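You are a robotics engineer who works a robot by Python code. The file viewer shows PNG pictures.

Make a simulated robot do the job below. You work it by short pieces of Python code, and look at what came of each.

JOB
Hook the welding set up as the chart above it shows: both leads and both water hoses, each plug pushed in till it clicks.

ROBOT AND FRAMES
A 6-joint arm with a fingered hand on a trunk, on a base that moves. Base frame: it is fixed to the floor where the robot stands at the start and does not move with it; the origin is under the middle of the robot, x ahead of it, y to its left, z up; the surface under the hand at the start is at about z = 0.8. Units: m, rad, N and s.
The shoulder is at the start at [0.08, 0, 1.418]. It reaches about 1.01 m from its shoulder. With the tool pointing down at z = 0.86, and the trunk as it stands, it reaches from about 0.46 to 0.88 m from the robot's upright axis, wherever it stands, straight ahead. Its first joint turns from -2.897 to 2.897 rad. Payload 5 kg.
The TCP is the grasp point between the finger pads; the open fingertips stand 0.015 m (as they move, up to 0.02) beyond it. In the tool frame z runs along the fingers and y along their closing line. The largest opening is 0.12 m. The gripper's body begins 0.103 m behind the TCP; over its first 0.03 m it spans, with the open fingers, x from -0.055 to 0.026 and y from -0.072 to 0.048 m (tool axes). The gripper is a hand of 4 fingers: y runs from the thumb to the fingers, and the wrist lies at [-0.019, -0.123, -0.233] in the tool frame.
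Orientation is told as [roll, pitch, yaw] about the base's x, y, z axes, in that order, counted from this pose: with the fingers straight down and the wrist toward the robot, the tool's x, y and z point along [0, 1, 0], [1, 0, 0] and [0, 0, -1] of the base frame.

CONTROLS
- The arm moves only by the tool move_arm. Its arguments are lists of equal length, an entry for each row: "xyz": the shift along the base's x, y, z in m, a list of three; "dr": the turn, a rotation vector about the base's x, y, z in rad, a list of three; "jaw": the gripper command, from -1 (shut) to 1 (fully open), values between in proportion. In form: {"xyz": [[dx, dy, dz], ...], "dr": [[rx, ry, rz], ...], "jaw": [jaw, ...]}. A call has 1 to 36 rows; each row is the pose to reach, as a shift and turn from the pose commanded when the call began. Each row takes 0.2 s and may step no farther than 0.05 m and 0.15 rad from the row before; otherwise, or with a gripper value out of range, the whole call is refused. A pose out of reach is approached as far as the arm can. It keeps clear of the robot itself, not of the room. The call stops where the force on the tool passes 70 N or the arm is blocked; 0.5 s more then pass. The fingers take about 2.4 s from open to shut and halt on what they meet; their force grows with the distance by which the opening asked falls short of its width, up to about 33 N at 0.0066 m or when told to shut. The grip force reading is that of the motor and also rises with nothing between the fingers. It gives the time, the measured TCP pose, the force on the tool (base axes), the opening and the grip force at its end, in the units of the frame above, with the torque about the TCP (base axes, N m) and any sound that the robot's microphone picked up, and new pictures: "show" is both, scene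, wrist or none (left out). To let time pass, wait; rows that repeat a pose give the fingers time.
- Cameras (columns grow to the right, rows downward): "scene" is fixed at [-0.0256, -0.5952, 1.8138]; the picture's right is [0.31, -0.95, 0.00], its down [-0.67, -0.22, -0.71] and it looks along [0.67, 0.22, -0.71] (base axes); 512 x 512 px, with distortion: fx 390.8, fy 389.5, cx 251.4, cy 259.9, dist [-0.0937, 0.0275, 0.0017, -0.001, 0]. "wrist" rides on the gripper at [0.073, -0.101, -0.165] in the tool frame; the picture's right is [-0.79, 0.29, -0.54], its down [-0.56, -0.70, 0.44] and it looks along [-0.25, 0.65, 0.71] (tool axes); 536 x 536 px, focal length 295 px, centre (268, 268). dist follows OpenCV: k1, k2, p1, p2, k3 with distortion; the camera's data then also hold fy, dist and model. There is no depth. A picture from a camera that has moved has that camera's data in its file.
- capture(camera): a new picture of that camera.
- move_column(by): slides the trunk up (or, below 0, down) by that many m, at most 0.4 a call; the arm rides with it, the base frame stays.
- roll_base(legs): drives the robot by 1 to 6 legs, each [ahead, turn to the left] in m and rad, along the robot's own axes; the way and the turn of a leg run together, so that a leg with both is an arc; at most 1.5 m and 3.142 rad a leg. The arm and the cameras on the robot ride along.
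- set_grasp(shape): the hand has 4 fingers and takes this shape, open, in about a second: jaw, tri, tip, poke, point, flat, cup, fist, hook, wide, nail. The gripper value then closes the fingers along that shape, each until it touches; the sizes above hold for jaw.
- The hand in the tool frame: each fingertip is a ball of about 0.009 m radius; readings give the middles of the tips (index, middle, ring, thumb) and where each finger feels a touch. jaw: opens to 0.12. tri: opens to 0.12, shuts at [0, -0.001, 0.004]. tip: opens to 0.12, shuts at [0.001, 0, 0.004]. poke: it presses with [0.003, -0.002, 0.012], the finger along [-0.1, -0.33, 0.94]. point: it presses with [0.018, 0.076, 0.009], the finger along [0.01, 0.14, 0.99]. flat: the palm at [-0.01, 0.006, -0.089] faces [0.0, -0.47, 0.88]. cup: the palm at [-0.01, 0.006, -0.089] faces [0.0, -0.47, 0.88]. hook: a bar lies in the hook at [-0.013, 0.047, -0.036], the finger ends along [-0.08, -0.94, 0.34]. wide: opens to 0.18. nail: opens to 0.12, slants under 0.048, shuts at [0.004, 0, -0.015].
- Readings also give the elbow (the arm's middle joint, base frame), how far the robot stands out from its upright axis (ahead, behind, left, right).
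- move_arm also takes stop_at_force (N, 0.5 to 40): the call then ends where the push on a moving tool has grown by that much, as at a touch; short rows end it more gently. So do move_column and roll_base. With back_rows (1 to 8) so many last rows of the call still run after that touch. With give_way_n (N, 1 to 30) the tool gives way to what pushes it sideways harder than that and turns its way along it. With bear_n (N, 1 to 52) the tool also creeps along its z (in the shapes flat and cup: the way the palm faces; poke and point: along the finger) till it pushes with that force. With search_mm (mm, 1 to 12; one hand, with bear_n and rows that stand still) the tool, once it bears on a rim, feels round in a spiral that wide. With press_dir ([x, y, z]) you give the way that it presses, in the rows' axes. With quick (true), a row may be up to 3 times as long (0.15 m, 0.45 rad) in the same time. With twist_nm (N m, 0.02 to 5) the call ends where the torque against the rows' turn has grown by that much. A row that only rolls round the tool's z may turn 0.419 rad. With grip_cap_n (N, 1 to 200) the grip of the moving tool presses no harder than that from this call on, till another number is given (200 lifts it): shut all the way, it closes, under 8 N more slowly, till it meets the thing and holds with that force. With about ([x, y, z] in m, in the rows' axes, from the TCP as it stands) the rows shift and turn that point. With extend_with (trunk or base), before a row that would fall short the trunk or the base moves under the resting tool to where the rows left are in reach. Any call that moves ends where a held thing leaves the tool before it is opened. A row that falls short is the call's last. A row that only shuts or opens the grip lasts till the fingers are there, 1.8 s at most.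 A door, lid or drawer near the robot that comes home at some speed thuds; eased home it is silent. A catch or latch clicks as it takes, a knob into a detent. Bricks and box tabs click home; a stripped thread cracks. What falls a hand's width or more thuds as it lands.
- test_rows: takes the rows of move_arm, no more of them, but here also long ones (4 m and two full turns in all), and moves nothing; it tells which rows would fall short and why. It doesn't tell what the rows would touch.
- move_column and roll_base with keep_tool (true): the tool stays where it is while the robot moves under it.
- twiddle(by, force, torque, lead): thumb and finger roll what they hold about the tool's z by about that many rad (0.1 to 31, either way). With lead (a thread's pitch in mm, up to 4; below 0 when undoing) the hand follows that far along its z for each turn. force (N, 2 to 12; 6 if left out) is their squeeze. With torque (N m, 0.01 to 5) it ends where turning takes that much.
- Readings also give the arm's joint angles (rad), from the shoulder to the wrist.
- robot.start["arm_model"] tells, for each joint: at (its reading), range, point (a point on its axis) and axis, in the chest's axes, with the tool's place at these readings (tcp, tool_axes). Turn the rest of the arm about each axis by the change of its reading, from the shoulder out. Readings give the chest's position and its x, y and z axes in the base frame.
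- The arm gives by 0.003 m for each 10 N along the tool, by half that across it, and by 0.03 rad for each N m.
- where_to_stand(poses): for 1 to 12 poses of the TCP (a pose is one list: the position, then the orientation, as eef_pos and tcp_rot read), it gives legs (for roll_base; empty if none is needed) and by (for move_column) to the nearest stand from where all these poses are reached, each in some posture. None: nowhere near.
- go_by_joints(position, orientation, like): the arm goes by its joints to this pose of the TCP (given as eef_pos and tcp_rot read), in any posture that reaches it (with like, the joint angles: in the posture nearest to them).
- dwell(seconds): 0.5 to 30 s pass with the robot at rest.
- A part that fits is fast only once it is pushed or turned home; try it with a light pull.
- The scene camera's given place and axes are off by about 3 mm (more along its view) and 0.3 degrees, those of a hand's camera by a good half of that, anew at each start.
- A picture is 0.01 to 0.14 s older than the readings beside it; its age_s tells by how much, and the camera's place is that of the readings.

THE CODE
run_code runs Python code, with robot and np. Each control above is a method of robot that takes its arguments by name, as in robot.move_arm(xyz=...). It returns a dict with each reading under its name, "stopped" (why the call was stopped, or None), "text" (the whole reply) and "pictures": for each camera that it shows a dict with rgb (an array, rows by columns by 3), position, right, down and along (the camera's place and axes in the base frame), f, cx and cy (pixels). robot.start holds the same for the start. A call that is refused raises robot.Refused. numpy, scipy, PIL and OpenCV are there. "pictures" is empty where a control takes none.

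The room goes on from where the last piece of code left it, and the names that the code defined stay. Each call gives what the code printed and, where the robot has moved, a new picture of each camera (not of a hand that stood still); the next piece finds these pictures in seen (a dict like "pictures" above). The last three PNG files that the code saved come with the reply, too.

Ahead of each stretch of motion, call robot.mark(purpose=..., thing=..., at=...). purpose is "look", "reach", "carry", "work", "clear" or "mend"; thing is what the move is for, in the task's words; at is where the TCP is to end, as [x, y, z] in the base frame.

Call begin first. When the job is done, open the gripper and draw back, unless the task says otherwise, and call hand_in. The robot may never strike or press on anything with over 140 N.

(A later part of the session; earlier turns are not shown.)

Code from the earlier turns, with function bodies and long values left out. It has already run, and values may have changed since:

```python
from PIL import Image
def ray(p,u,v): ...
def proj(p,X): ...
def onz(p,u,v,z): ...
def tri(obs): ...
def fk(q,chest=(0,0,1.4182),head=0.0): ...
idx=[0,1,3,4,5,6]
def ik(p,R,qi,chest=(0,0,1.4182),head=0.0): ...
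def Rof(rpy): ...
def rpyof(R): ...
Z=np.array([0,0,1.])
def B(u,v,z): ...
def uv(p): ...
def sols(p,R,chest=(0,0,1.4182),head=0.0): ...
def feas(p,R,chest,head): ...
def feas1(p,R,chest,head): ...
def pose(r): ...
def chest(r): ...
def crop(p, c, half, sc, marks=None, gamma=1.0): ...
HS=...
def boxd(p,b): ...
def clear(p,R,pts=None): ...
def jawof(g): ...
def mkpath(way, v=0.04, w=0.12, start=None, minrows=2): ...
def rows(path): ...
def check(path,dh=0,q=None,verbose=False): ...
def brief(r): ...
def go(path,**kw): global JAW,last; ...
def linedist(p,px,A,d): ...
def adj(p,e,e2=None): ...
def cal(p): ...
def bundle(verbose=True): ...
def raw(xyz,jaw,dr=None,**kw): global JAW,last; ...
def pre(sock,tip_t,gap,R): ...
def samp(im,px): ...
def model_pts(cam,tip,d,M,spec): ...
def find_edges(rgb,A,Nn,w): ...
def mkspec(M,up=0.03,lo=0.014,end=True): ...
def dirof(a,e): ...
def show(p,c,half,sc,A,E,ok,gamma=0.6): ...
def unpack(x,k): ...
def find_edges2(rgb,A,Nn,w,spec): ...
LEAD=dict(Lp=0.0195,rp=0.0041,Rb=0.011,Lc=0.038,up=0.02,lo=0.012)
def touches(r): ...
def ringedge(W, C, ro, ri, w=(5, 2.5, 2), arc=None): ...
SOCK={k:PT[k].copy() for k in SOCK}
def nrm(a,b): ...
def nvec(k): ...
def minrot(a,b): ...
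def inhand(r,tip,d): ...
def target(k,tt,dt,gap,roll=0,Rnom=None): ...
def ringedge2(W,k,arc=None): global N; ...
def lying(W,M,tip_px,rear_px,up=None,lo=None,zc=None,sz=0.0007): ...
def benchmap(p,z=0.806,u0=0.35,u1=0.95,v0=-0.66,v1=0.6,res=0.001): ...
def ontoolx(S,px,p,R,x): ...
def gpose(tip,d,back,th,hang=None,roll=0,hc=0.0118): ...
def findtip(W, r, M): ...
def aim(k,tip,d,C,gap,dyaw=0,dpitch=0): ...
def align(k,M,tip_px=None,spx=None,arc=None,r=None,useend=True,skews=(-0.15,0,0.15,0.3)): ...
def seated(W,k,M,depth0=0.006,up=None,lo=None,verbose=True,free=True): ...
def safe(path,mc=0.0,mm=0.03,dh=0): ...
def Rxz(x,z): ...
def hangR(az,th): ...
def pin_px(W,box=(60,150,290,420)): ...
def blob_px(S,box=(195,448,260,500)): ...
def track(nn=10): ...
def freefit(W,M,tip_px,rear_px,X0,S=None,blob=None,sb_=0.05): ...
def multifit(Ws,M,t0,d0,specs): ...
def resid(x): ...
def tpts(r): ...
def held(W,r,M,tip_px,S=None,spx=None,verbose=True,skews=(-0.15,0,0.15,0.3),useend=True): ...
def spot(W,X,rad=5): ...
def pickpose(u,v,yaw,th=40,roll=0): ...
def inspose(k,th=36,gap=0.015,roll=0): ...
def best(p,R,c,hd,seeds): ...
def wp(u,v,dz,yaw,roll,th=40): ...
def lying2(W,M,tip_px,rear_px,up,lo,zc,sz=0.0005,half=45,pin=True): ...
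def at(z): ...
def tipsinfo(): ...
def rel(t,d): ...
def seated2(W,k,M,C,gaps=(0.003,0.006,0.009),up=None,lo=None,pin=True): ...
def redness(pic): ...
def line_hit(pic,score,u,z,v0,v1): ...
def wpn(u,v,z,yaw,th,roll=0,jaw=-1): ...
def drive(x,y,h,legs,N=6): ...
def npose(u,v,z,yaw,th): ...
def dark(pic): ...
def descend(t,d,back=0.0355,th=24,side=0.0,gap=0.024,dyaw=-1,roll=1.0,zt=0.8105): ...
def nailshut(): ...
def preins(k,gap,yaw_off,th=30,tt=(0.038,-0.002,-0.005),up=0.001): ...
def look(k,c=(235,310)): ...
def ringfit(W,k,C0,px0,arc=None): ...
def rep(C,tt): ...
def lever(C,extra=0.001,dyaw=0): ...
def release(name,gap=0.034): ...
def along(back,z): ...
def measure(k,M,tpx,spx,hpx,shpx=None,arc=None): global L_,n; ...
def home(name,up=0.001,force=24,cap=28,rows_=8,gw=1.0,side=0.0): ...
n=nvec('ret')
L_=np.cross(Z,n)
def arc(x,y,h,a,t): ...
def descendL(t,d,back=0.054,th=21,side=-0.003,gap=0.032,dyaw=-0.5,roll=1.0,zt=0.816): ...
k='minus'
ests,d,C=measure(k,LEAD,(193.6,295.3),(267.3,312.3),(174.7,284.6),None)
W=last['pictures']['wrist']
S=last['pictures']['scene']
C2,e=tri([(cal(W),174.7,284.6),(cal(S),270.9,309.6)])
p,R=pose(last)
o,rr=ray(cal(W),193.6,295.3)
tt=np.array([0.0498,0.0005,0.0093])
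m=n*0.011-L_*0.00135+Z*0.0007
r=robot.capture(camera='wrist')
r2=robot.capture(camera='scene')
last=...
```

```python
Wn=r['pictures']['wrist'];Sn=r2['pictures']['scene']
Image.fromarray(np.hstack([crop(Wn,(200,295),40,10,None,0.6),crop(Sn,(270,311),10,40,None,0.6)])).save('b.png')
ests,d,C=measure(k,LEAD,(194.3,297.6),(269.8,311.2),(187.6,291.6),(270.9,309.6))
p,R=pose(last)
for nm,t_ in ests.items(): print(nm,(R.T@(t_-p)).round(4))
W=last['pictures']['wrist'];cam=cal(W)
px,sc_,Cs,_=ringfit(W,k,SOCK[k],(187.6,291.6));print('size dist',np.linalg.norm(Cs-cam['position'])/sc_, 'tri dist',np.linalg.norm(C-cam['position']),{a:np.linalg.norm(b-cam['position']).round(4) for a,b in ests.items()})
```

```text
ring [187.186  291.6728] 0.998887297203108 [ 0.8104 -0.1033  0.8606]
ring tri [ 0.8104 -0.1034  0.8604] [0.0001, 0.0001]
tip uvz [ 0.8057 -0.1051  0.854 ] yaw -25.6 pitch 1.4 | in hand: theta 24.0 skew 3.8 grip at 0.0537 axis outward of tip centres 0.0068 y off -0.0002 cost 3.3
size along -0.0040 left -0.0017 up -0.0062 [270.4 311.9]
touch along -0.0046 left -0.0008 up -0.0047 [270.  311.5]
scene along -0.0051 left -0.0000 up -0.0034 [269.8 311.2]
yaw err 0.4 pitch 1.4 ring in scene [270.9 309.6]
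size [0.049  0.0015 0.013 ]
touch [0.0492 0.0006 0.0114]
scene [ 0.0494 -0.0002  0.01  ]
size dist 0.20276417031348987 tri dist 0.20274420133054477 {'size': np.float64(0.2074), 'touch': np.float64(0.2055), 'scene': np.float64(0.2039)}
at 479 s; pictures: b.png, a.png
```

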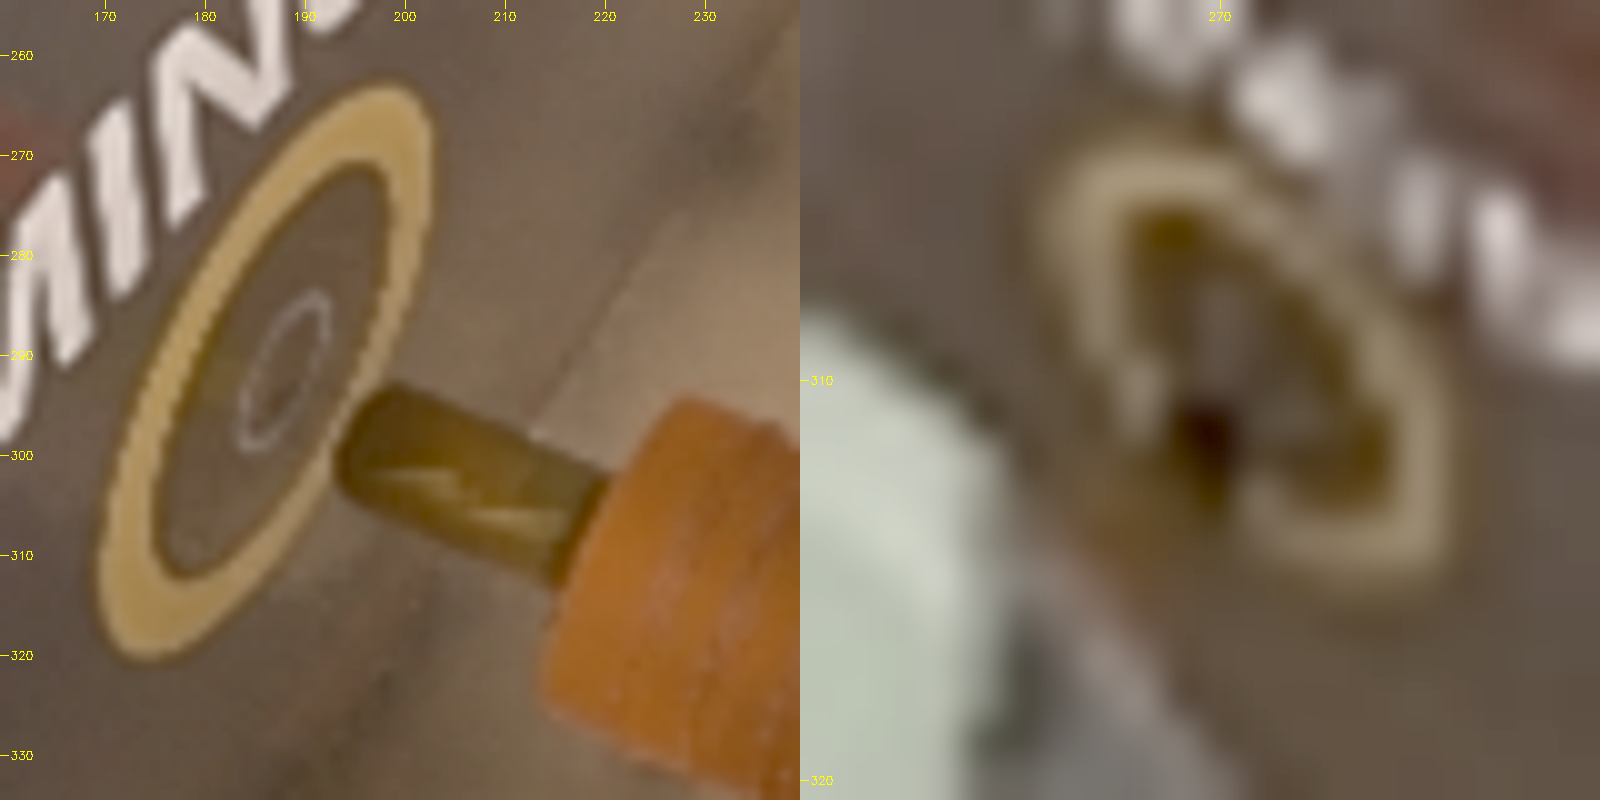

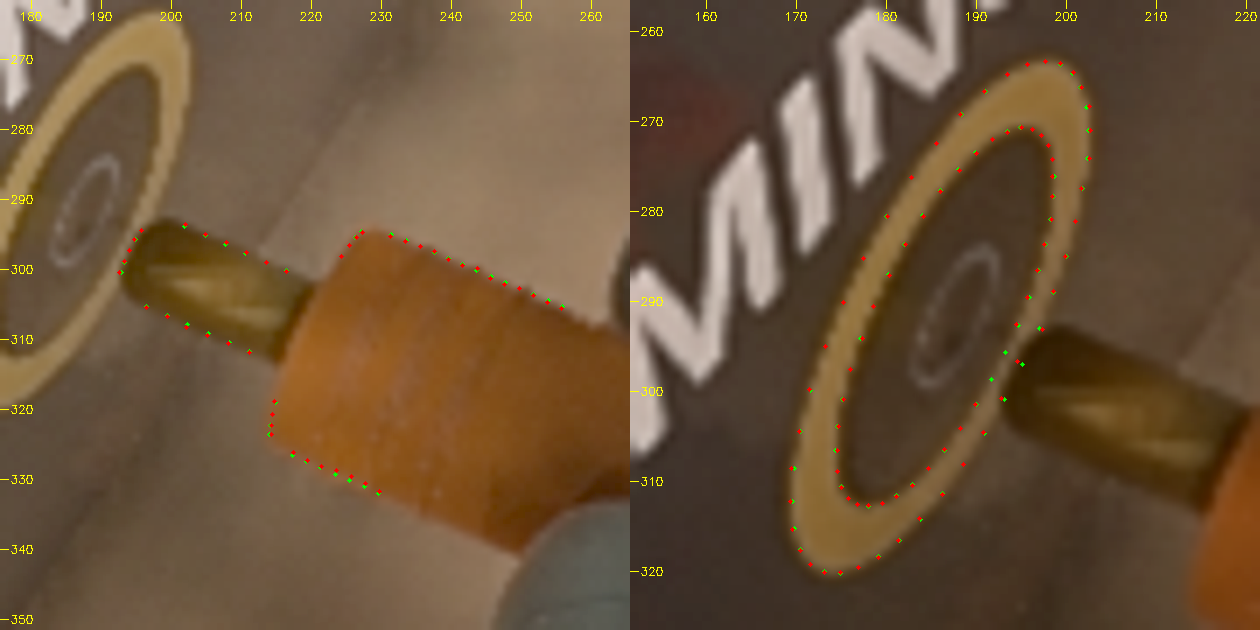

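```python
p,R=pose(last);tt=R.T@(0.7*ests['scene']+0.3*ests['touch']-p)
m=n*0.002+L_*0.0002+Z*0.0038
raw([m*0.6,m,m],-1,show='both');rep(C,tt);look(k,(200,295))
```

```text
t 479.7 uvz [ 0.7586 -0.1035  0.8499] stopped None F(uvz) [ 0.1  0.9 -0.3] T [-0.01, 0.01, -0.09] gap 0.0145 grip 15.2 q [1.4, 0.251, 0.0, 1.838, -0.326, -1.391, 1.08]
fingertips: [[0.0041, 0.0152, -0.0143], [-0.0113, -0.002, -0.069], [-0.0337, -0.0049, -0.0777], [0.0016, -0.0202, -0.0156]]
touch: [[0.0003, 0.0086, -0.0092], -, -, [0.0003, -0.0131, -0.0119]]
joints allow a turn about the tool's z of: [1.047, -3.142]
predicted: along -0.0028 left 0.0016 up 0.0013 px [[194.2, 299.1], [191.8, 296.7]] [[269.9, 309.6], [270.9, 309.6]]
at 480 s; pictures: scene, wrist, a.png
```

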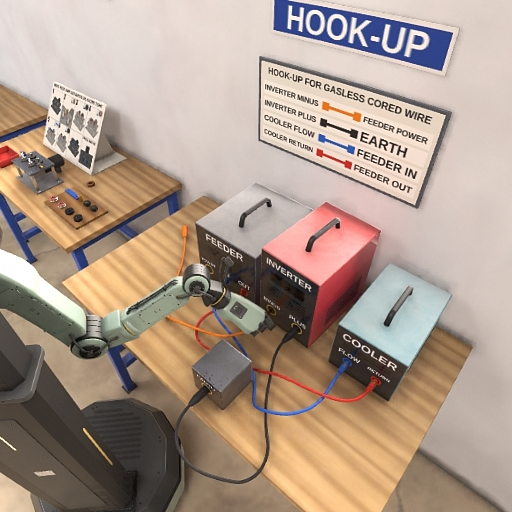

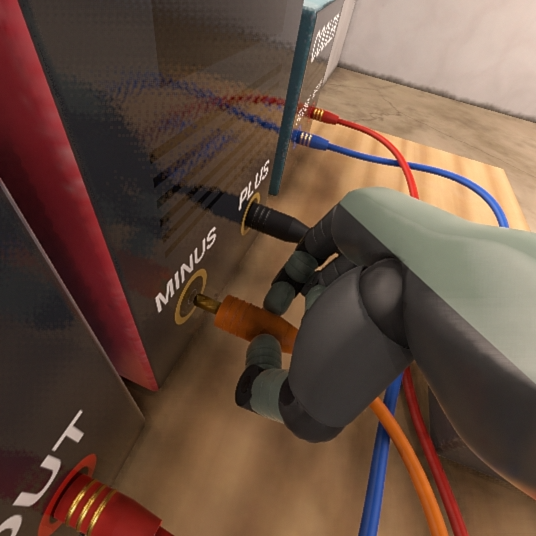

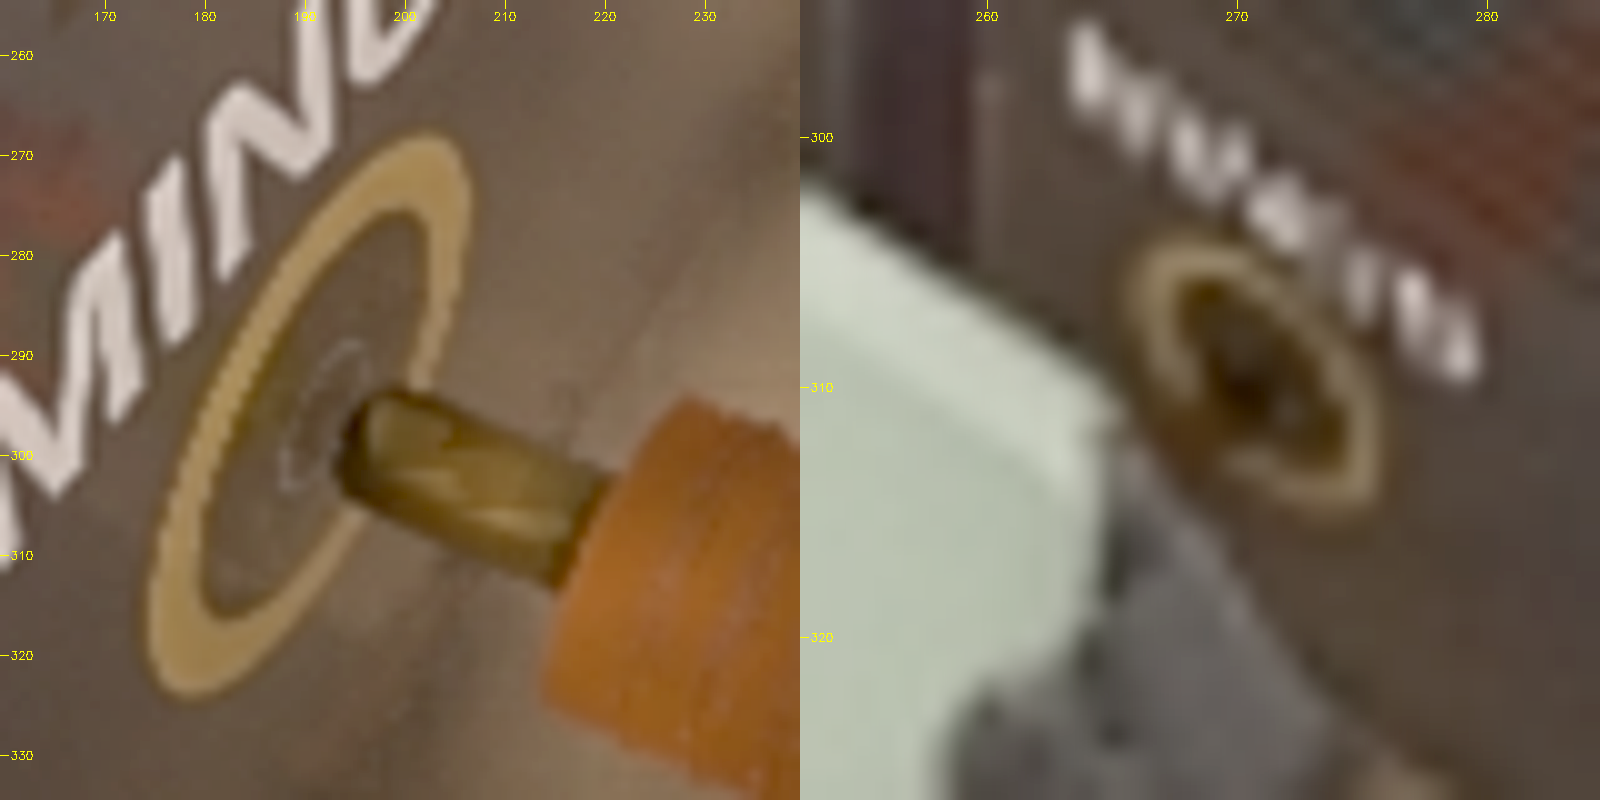

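```python
p0,Q0=pose(last)
raw([n*0.0015*(i+1) for i in range(10)],-1,stop_at_force=2.8,show='both');print('moved',uv(pose(last)[0]-p0));tipsinfo();rep(C,tt);look(k,(215,300))
```

```text
t 482.1 uvz [ 0.7685 -0.1053  0.8513] stopped stopped in row 8: the force on the tool changed by as much as was asked; the commanded pose now lies on the row's line, as far along as the tool got F(uvz) [-0.1 -0.1  0.3] T [0.0, 0.02, -0.08] gap 0.0141 grip 15.0 q [1.391, 0.269, 0.0, 1.812, -0.332, -1.382, 1.091]
fingertips: [[0.0041, 0.0152, -0.0143], [-0.0113, -0.002, -0.069], [-0.0337, -0.0049, -0.0777], [0.0016, -0.0202, -0.0156]]
touch: [[0.0009, 0.0088, -0.0092], -, -, [-0.0001, -0.0124, -0.0126]]
joints allow a turn about the tool's z of: [1.047, -3.316]
stopped in row 8: the force on the tool changed by as much as was asked; the commanded pose now lies on the row's line, as far along as the tool got
moved [ 0.0099 -0.0018  0.0014]
tips [array([ 0.7666, -0.1206,  0.866 ]), array([ 0.7624, -0.0853,  0.866 ])] touch [array([ 0.7657, -0.1142,  0.86  ]), array([ 0.7625, -0.0931,  0.8626])]
predicted: along 0.0071 left 0.0003 up 0.0028 px [[194.2, 295.7], [204.0, 301.8]] [[272.4, 307.7], [270.9, 309.6]]
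at 482 s; pictures: scene, wrist, a.png
```

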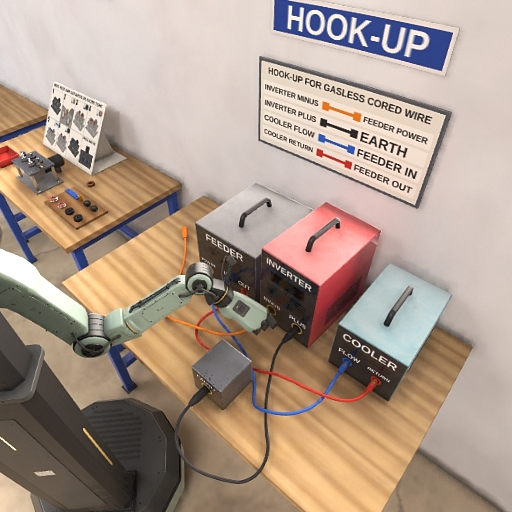

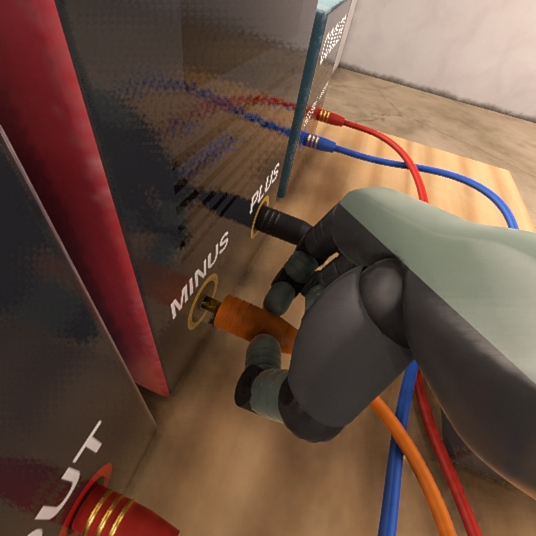

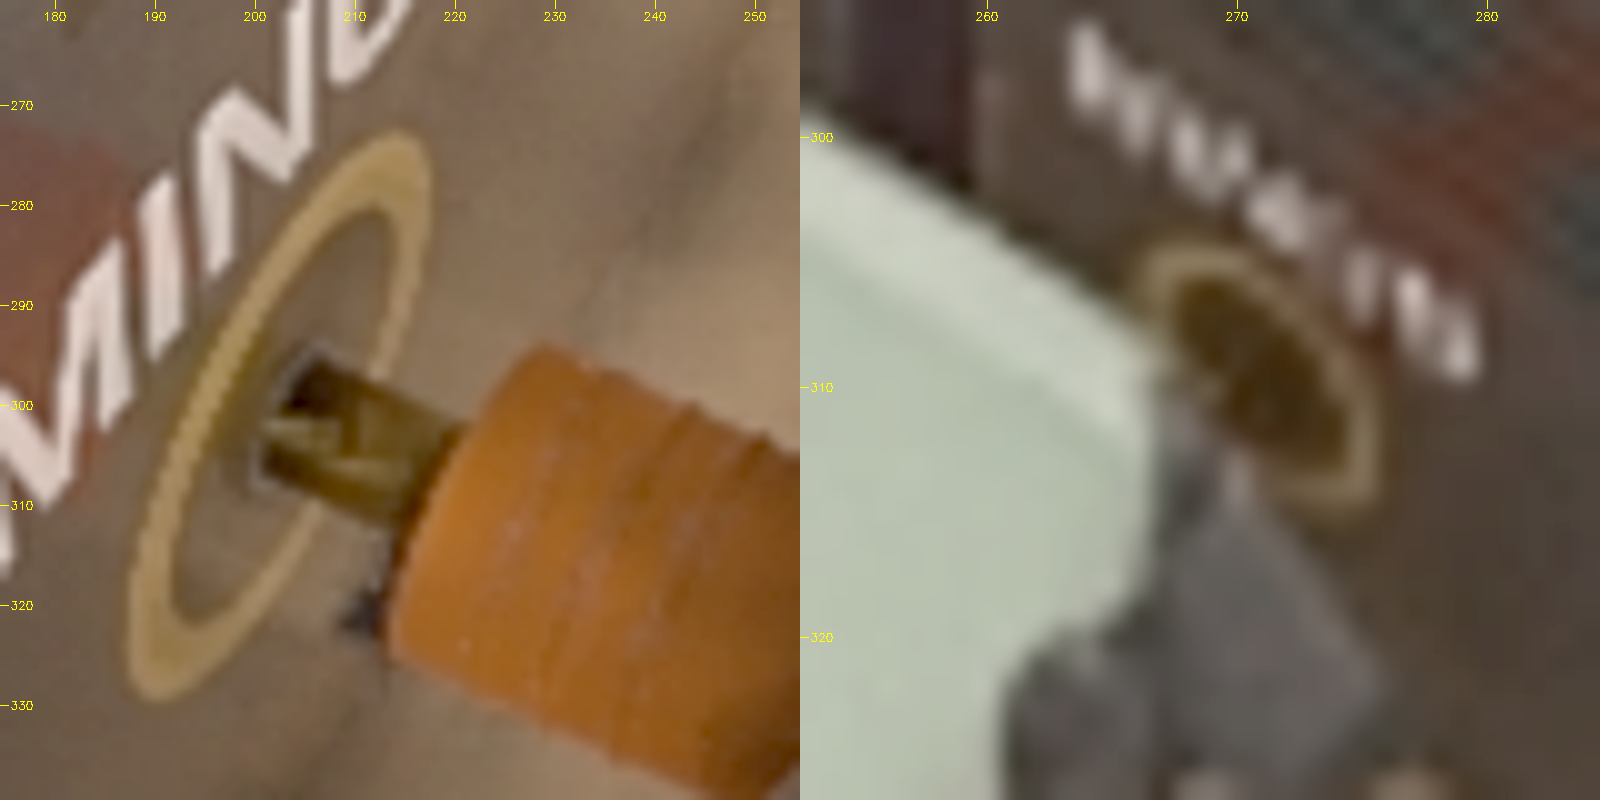

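```python
p0,Q0=pose(last)
raw([L_*0.0008]*5,-1,bear_n=15,press_dir=n.tolist(),grip_cap_n=22,give_way_n=1.5,show='both');print('moved',uv(pose(last)[0]-p0));tipsinfo();rep(C,tt);look(k,(235,310))
p,R=pose(last);print('cam',uv(p+R@np.array(HS['cam'][0])),clear(p,R))
```

```text
t 483.5 uvz [ 0.7751 -0.1058  0.8489] stopped None F(uvz) [-9.1  1.4 -0.1] T [-0.03, -0.04, -0.07] gap 0.014 grip 21.9 q [1.382, 0.286, 0.0, 1.785, -0.34, -1.379, 1.103]
mean force: [-4.96, 3.4, 0.06]
fingertips: [[0.004, 0.0163, -0.0135], [-0.0113, -0.002, -0.069], [-0.0337, -0.0049, -0.0777], [0.002, -0.0198, -0.017]]
touch: [[0.0001, 0.0087, -0.0076], -, -, [-0.0002, -0.0134, -0.0115]]
joints allow a turn about the tool's z of: [1.047, -3.316]
moved [ 0.0067 -0.0004 -0.0024]
tips [array([ 0.7735, -0.1221,  0.8628]), array([ 0.769 , -0.0862,  0.8651])] touch [array([ 0.7723, -0.1146,  0.8558]), array([ 0.7696, -0.0925,  0.8592])]
predicted: along 0.0138 left -0.0002 up 0.0002 px [[195.6, 299.0], [214.0, 307.3]] [[274.0, 307.0], [270.9, 309.6]]
cam [ 0.767  -0.0048  1.0292] (np.float64(0.019), 'cam', 'feeder')
at 484 s; pictures: scene, wrist, a.png
```

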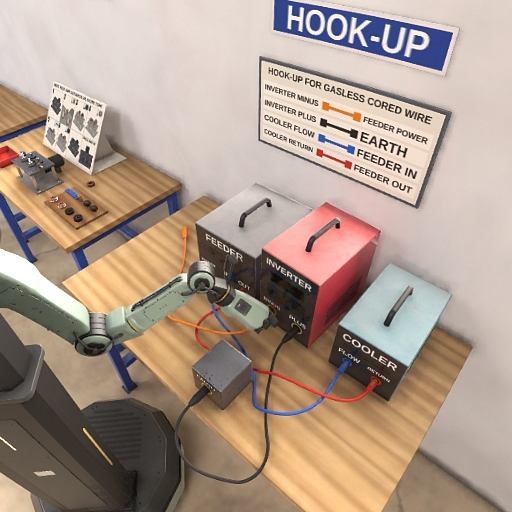

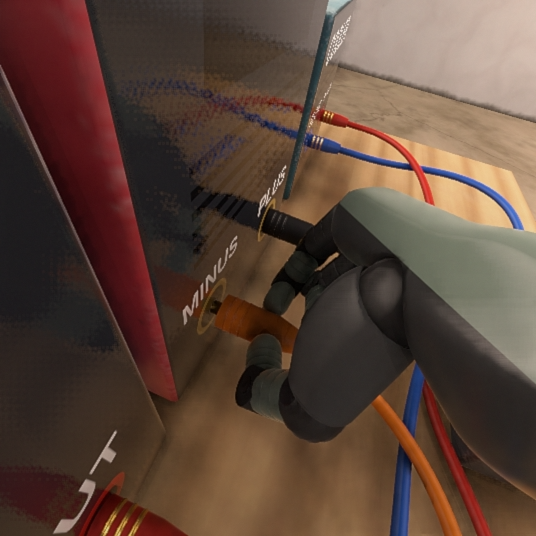

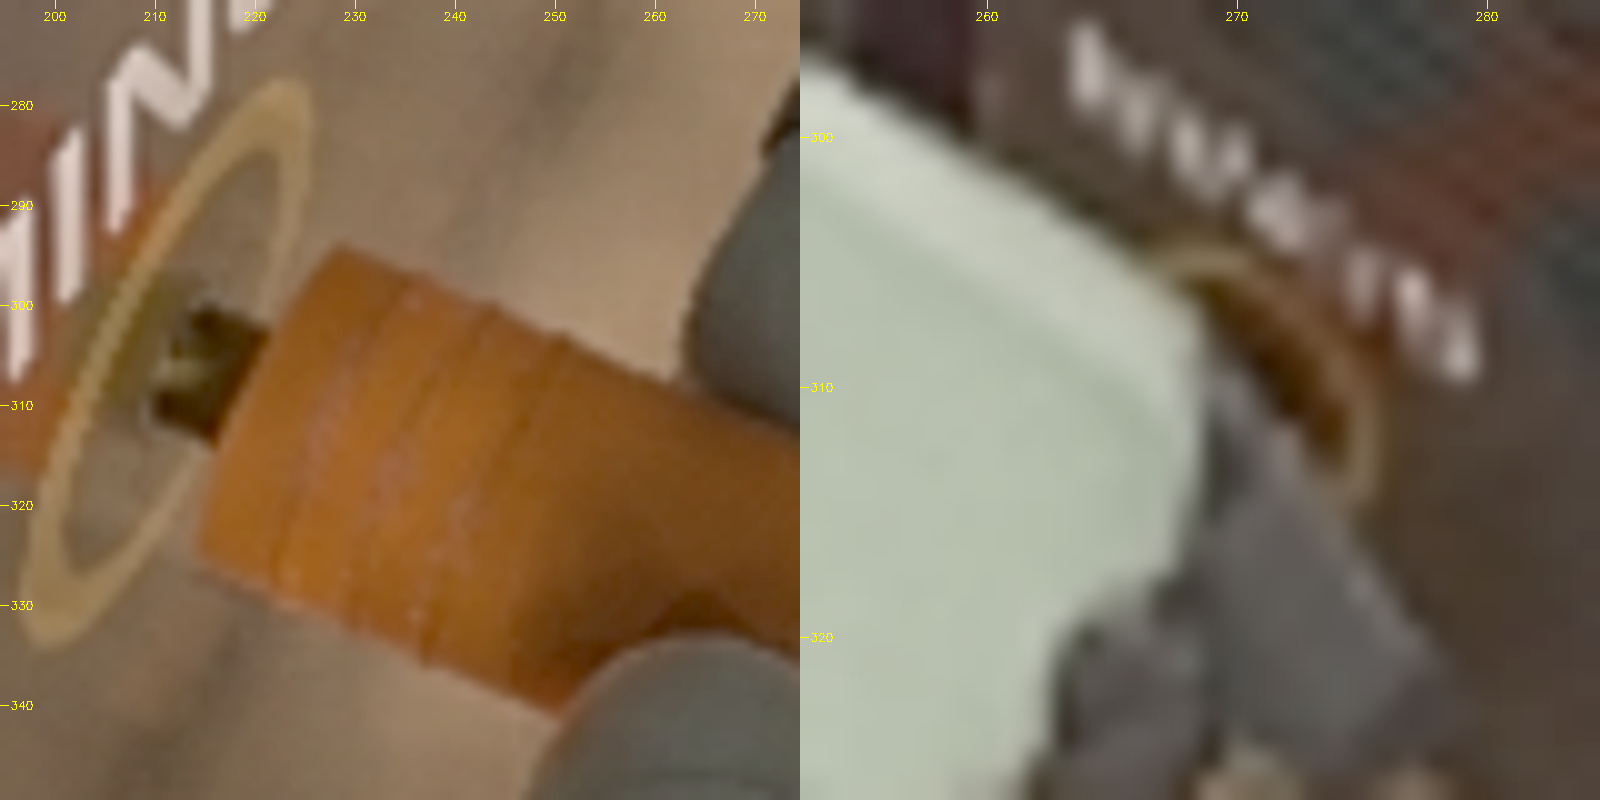

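```python
home("orange lead plug in INVERTER MINUS",up=0.0015,force=30,cap=30,rows_=8,gw=1.5,side=0.0005)
```

```text
t 485.4 uvz [ 0.7836 -0.1061  0.8505] stopped None F(uvz) [-25.6   3.    0.3] T [-0.04, -0.15, -0.17] gap 0.0137 grip 29.8 q [1.368, 0.311, 0.0, 1.751, -0.354, -1.381, 1.121]
mean force: [-18.41, 10.19, 0.03]
fingertips: [[0.004, 0.0163, -0.0135], [-0.0113, -0.002, -0.069], [-0.0337, -0.0049, -0.0777], [0.0004, -0.0186, -0.0167]]
touch: [[0.001, 0.0096, -0.0069], -, -, [-0.0022, -0.0121, -0.0113]]
joints allow a turn about the tool's z of: [1.222, -3.665]
heard: snap
tips [array([ 0.7819, -0.1224,  0.8644]), array([ 0.7763, -0.0877,  0.8658])] touch [array([ 0.7818, -0.1157,  0.8572]), array([ 0.7764, -0.0942,  0.8598])]
moved [ 0.0084 -0.0003  0.0016]
t 486.8 uvz [ 0.7815 -0.1046  0.8511] stopped None F(uvz) [ 6.3 -0.8  0.6] T [0.03, 0.03, -0.05] gap 0.0132 grip 18.1 q [1.374, 0.3, 0.0, 1.775, -0.349, -1.391, 1.101]
mean force: [-1.17, -0.54, -0.42]
fingertips: [[0.004, 0.0163, -0.0135], [-0.0113, -0.002, -0.069], [-0.0337, -0.0049, -0.0777], [0.0023, -0.0199, -0.0159]]
touch: [[0.0043, 0.0101, -0.0074], -, -, [-0.0012, -0.0123, -0.0098]]
joints allow a turn about the tool's z of: [1.047, -3.316]
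moved [-0.0021  0.0015  0.0006]
at 487 s; pictures: scene, wrist, a.png
```

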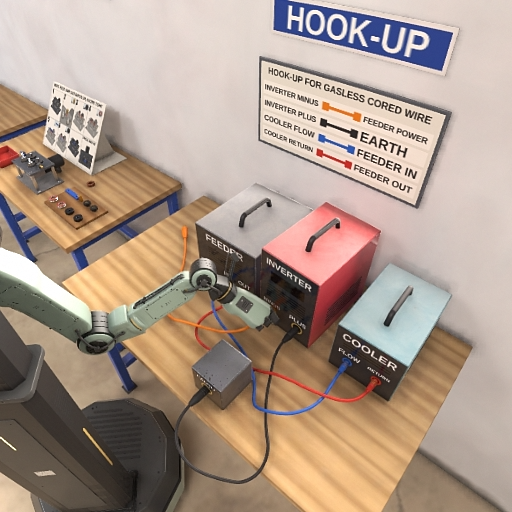

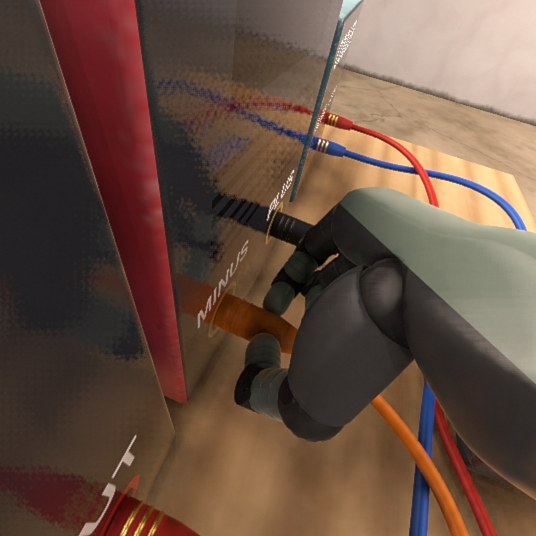

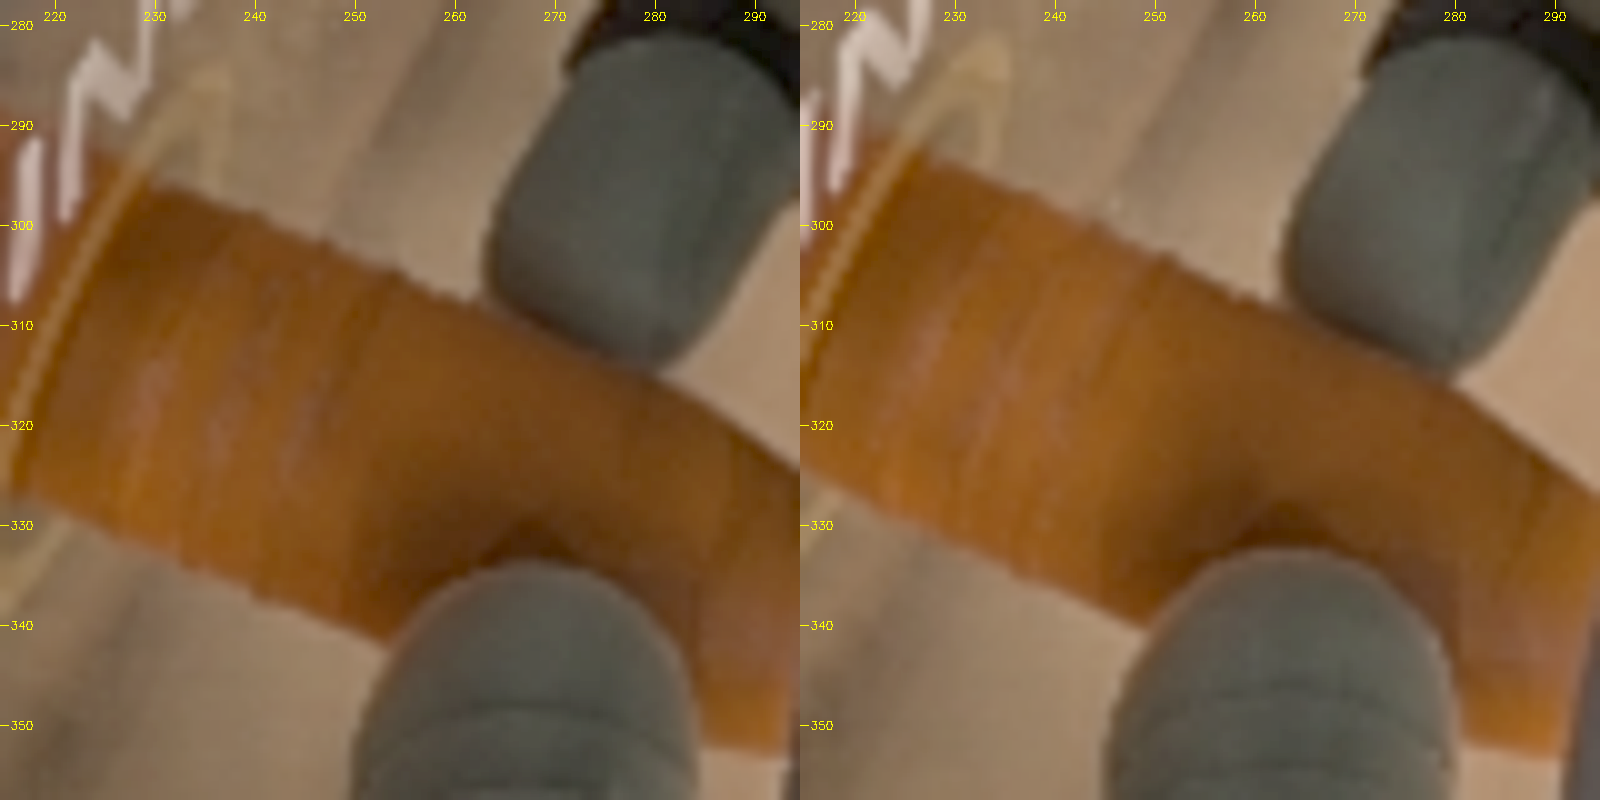

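```python
S=seen['scene']
Image.fromarray(benchmap(S,0.8117,0.45,1.15,0.0,0.62,0.0007)).save('a.png')
Image.fromarray(crop(S,(184,238),20,22,None,0.8)).save('b.png')
```

```text
at 487 s; pictures: a.png, b.png
```

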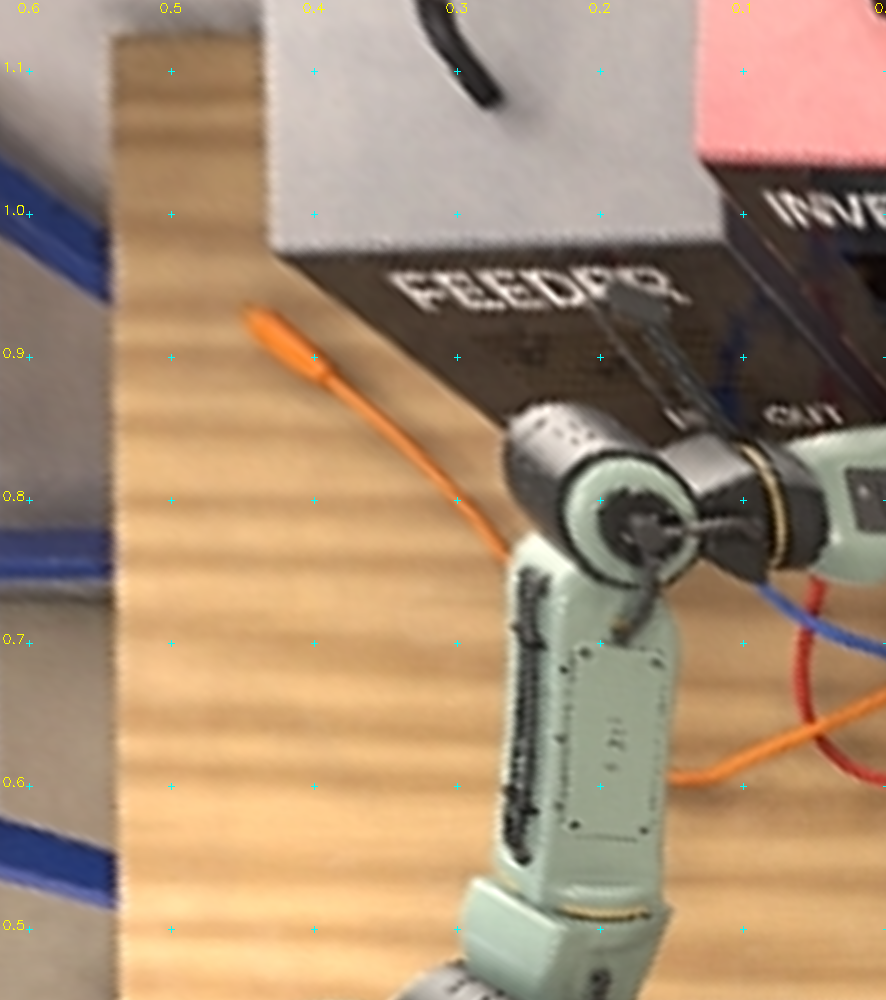

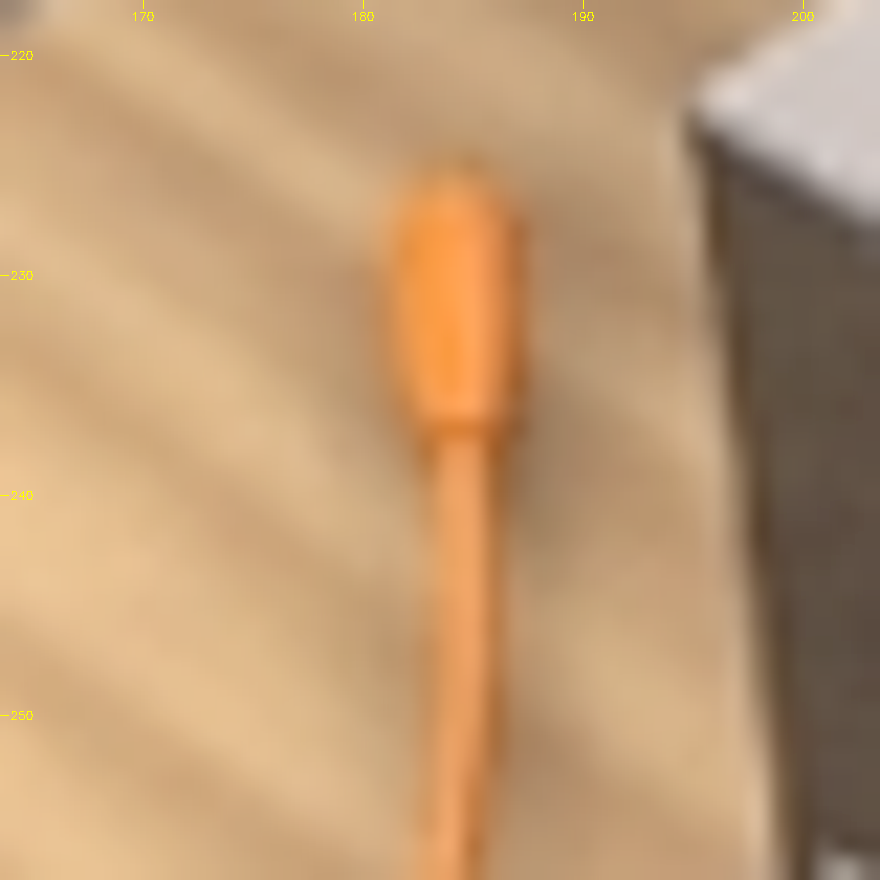

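```python
cs=cal(S);r2=onz(cs,184.5,237.2,0.8126);s2=onz(cs,184.2,227.5,0.8126);d2=(s2-r2)/np.linalg.norm(s2-r2);yaw2=np.degrees(np.arctan2(d2[1],d2[0]));t2=r2+d2*0.0805
g2=uv(t2-d2*0.054);print(uv(r2),uv(t2),yaw2,g2)
p0,Q0=pose(last);st=(p0-n*0.006+Z*0.016,Q0);j=jawof(0.04);j2=jawof(0.033)
way=[wpn(0.735,-0.09,0.915,-21,25,0,j),wpn(0.70,0.0,0.925,-16,24,0,j),wpn(0.705,0.17,0.915,-2,23,0,j),wpn(0.765,0.31,0.89,14,22,0,j2),wpn(g2[0]-0.004,g2[1]-0.004,0.848,yaw2,22,0,j2)]
path=mkpath(way,start=st);q=check(path,verbose=True)
c,hd=chest(last)
for w_ in [wpn(g2[0],g2[1],0.816,yaw2,22),wpn(0.80,0.33,0.87,5,22),wpn(0.73,0.25,0.87,-15,24),preins('power',0.015,2,26,tt),preins('power',-0.022,2,26,tt)]:
    q,e=ik(w_[0],w_[1],q,c,hd);print(q[idx].round(2),round(e,4),clear(w_[0],w_[1],fk(q,c,hd)[2]),uv(fk(q,c,hd)[2][3]))
```

```text
[0.8861 0.391  0.8126] [0.9377 0.4528 0.8126] 26.141868968653625 [0.9031 0.4113 0.8126]
[ 0.759 -0.102  0.883] [ 1.4   0.29  1.9  -0.33 -1.49  1.04] 0.0 (np.float64(0.04), 'cam', 'feeder')
[ 0.737 -0.086  0.901] [ 1.4   0.25  2.01 -0.31 -1.56  1.01] 0.0 (np.float64(0.064), 'palm2', 'earth')
[ 0.723 -0.052  0.906] [ 1.35  0.2   2.11 -0.32 -1.61  1.  ] 0.0 (np.float64(0.054), 'ring', 'earth')
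[ 0.708 -0.012  0.909] [ 1.29  0.14  2.21 -0.34 -1.65  1.  ] 0.0 (np.float64(0.059), 'ring', 'earth')
[0.697 0.024 0.909] [ 1.23  0.09  2.28 -0.36 -1.68  1.  ] 0.0 (np.float64(0.081), 'ring', 'earth')
[0.694 0.063 0.907] [ 1.15  0.04  2.32 -0.38 -1.69  1.01] 0.0 (np.float64(0.097), 'elbow', 'bench')
[0.697 0.103 0.905] [ 1.05  0.02  2.35 -0.4  -1.7   1.04] 0.0 (np.float64(0.094), 'idx', 'feeder')
[0.703 0.142 0.902] [ 0.94  0.01  2.35 -0.43 -1.71  1.07] 0.0 (np.float64(0.086), 'idx', 'feeder')
[0.71  0.179 0.898] [ 0.85  0.01  2.34 -0.46 -1.72  1.09] 0.0 (np.float64(0.076), 'idx', 'feeder')
[0.719 0.217 0.893] [ 0.76  0.02  2.31 -0.47 -1.71  1.11] 0.0 (np.float64(0.063), 'idx', 'feeder')
[0.733 0.255 0.887] [ 0.68  0.04  2.26 -0.47 -1.69  1.13] 0.0 (np.float64(0.046), 'idx', 'feeder')
[0.751 0.29  0.88 ] [ 0.62  0.07  2.2  -0.47 -1.67  1.13] 0.0 (np.float64(0.037), 'idx', 'feeder')
[0.773 0.317 0.872] [ 0.59  0.12  2.12 -0.45 -1.62  1.12] 0.0 (np.float64(0.049), 'idx', 'feeder')
[0.799 0.341 0.864] [ 0.57  0.17  2.02 -0.43 -1.58  1.12] 0.0 (np.float64(0.06), 'palm2', 'feeder')
[0.827 0.365 0.855] [ 0.55  0.23  1.91 -0.42 -1.52  1.12] 0.0 (np.float64(0.062), 'elbow', 'bench')
[0.859 0.386 0.845] [ 0.54  0.29  1.78 -0.4  -1.45  1.12] 0.0 (np.float64(0.055), 'ring', 'bench')
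[0.887 0.402 0.836] [ 0.54  0.35  1.67 -0.38 -1.38  1.11] 0.0 (np.float64(0.047), 'ring', 'bench')
[0.901 0.409 0.832] [ 0.54  0.38  1.6  -0.37 -1.34  1.1 ] 0.0 (np.float64(0.042), 'ring', 'bench')
rows 18 ikerr 0.0000 margin 0.22 jump 0.13 clear (np.float64(0.037), 'idx', 'feeder') q end [ 0.54  0.38  1.6  -0.37 -1.34  1.1 ]
[ 0.54  0.38  1.52 -0.38 -1.26  1.14] 0.0 (np.float64(0.01), 'ring', 'bench') [0.4257 0.3064 0.937 ]
[ 0.52  0.2   1.95 -0.57 -1.64  1.33] 0.0 (np.float64(0.059), 'idx', 'feeder') [0.3617 0.2872 0.91  ]
[ 0.57  0.07  2.1  -0.71 -1.79  1.54] 0.0 (np.float64(0.063), 'ring', 'bench') [0.3138 0.2676 0.8979]
[ 0.77  0.06  2.09 -0.67 -1.69  1.52] 0.0 (np.float64(0.057), 'ring', 'bench') [0.3108 0.2537 0.897 ]
[ 0.78  0.14  1.99 -0.66 -1.67  1.53] 0.0 (np.float64(0.025), 'idx', 'feeder') [0.3444 0.2561 0.9036]
at 487 s; pictures: none, as the robot has not moved
```

```python
release("orange lead plug in INVERTER MINUS",gap=0.04)
way=[wpn(0.745,-0.085,0.918,-21,25,0,j),wpn(0.72,0.01,0.93,-19,24,0,j),wpn(0.72,0.17,0.92,-10,23,0,j),wpn(0.77,0.315,0.895,9,22,0,j2),wpn(g2[0]-0.004,g2[1]-0.004,0.848,yaw2,22,1,j2)]
path=safe(mkpath(way),mc=0.012)
tr=robot.test_rows(**rows(path));print(tr['text'])
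robot.mark(purpose="reach",thing="other orange lead plug",at=wpn(g2[0],g2[1],0.816,yaw2,22)[0].tolist())
go(path,show='both');tipsinfo()
W=last['pictures']['wrist'];S=last['pictures']['scene'];c1=proj(cal(W),[t2,t2-d2*0.081]);print(c1)
Image.fromarray(crop(W,c1.mean(0),70,7,c1,0.8)).save('a.png');Image.fromarray(S['rgb']).resize((1024,1024),Image.LANCZOS).save('b.png')
```

```text
t 489.9 uvz [ 0.7728 -0.1052  0.8665] stopped None F(uvz) [ 0.7 -0.8 -0.7] T [-0.01, 0.02, -0.02] gap 0.0401 grip 0.1 q [1.382, 0.302, 0.0, 1.822, -0.34, -1.436, 1.079]
fingertips: [[0.003, 0.0285, -0.0138], [-0.0113, -0.0044, -0.056], [-0.0332, -0.009, -0.0656], [0.0029, -0.0306, -0.0152]]
joints allow a turn about the tool's z of: [1.047, -3.142]
rows 17 ikerr 0.0000 margin 0.22 clear (np.float64(0.036), 'idx', 'feeder') q end [ 0.55  0.39  1.6  -0.35 -1.36  1.1 ]
every row is in reach
fingertips at the last pose, as now bent (base frame): [[1.0, -0.019, 0.847], [0.96, -0.003, 0.881], [0.936, -0.009, 0.881], [0.973, 0.034, 0.85]]
t 493.9 uvz [0.9016 0.4092 0.8321] stopped None F(uvz) [-1.  -0.8 -0.6] T [0.01, 0.03, 0.06] gap 0.0343 grip 0.1 q [0.552, 0.394, 0.0, 1.592, -0.346, -1.353, 1.098]
fingertips: [[0.0044, 0.0262, -0.0144], [-0.0113, -0.0044, -0.056], [-0.0327, -0.0076, -0.0666], [0.0025, -0.0275, -0.0153]]
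joints allow a turn about the tool's z of: [2.094, -3.142]
tips [array([0.9211, 0.3912, 0.8465]), array([0.8786, 0.424 , 0.8478])] touch []
[[188.3348 315.7006]
 [290.6079 355.5469]]
at 494 s; pictures: scene, wrist, a.png, b.png
```

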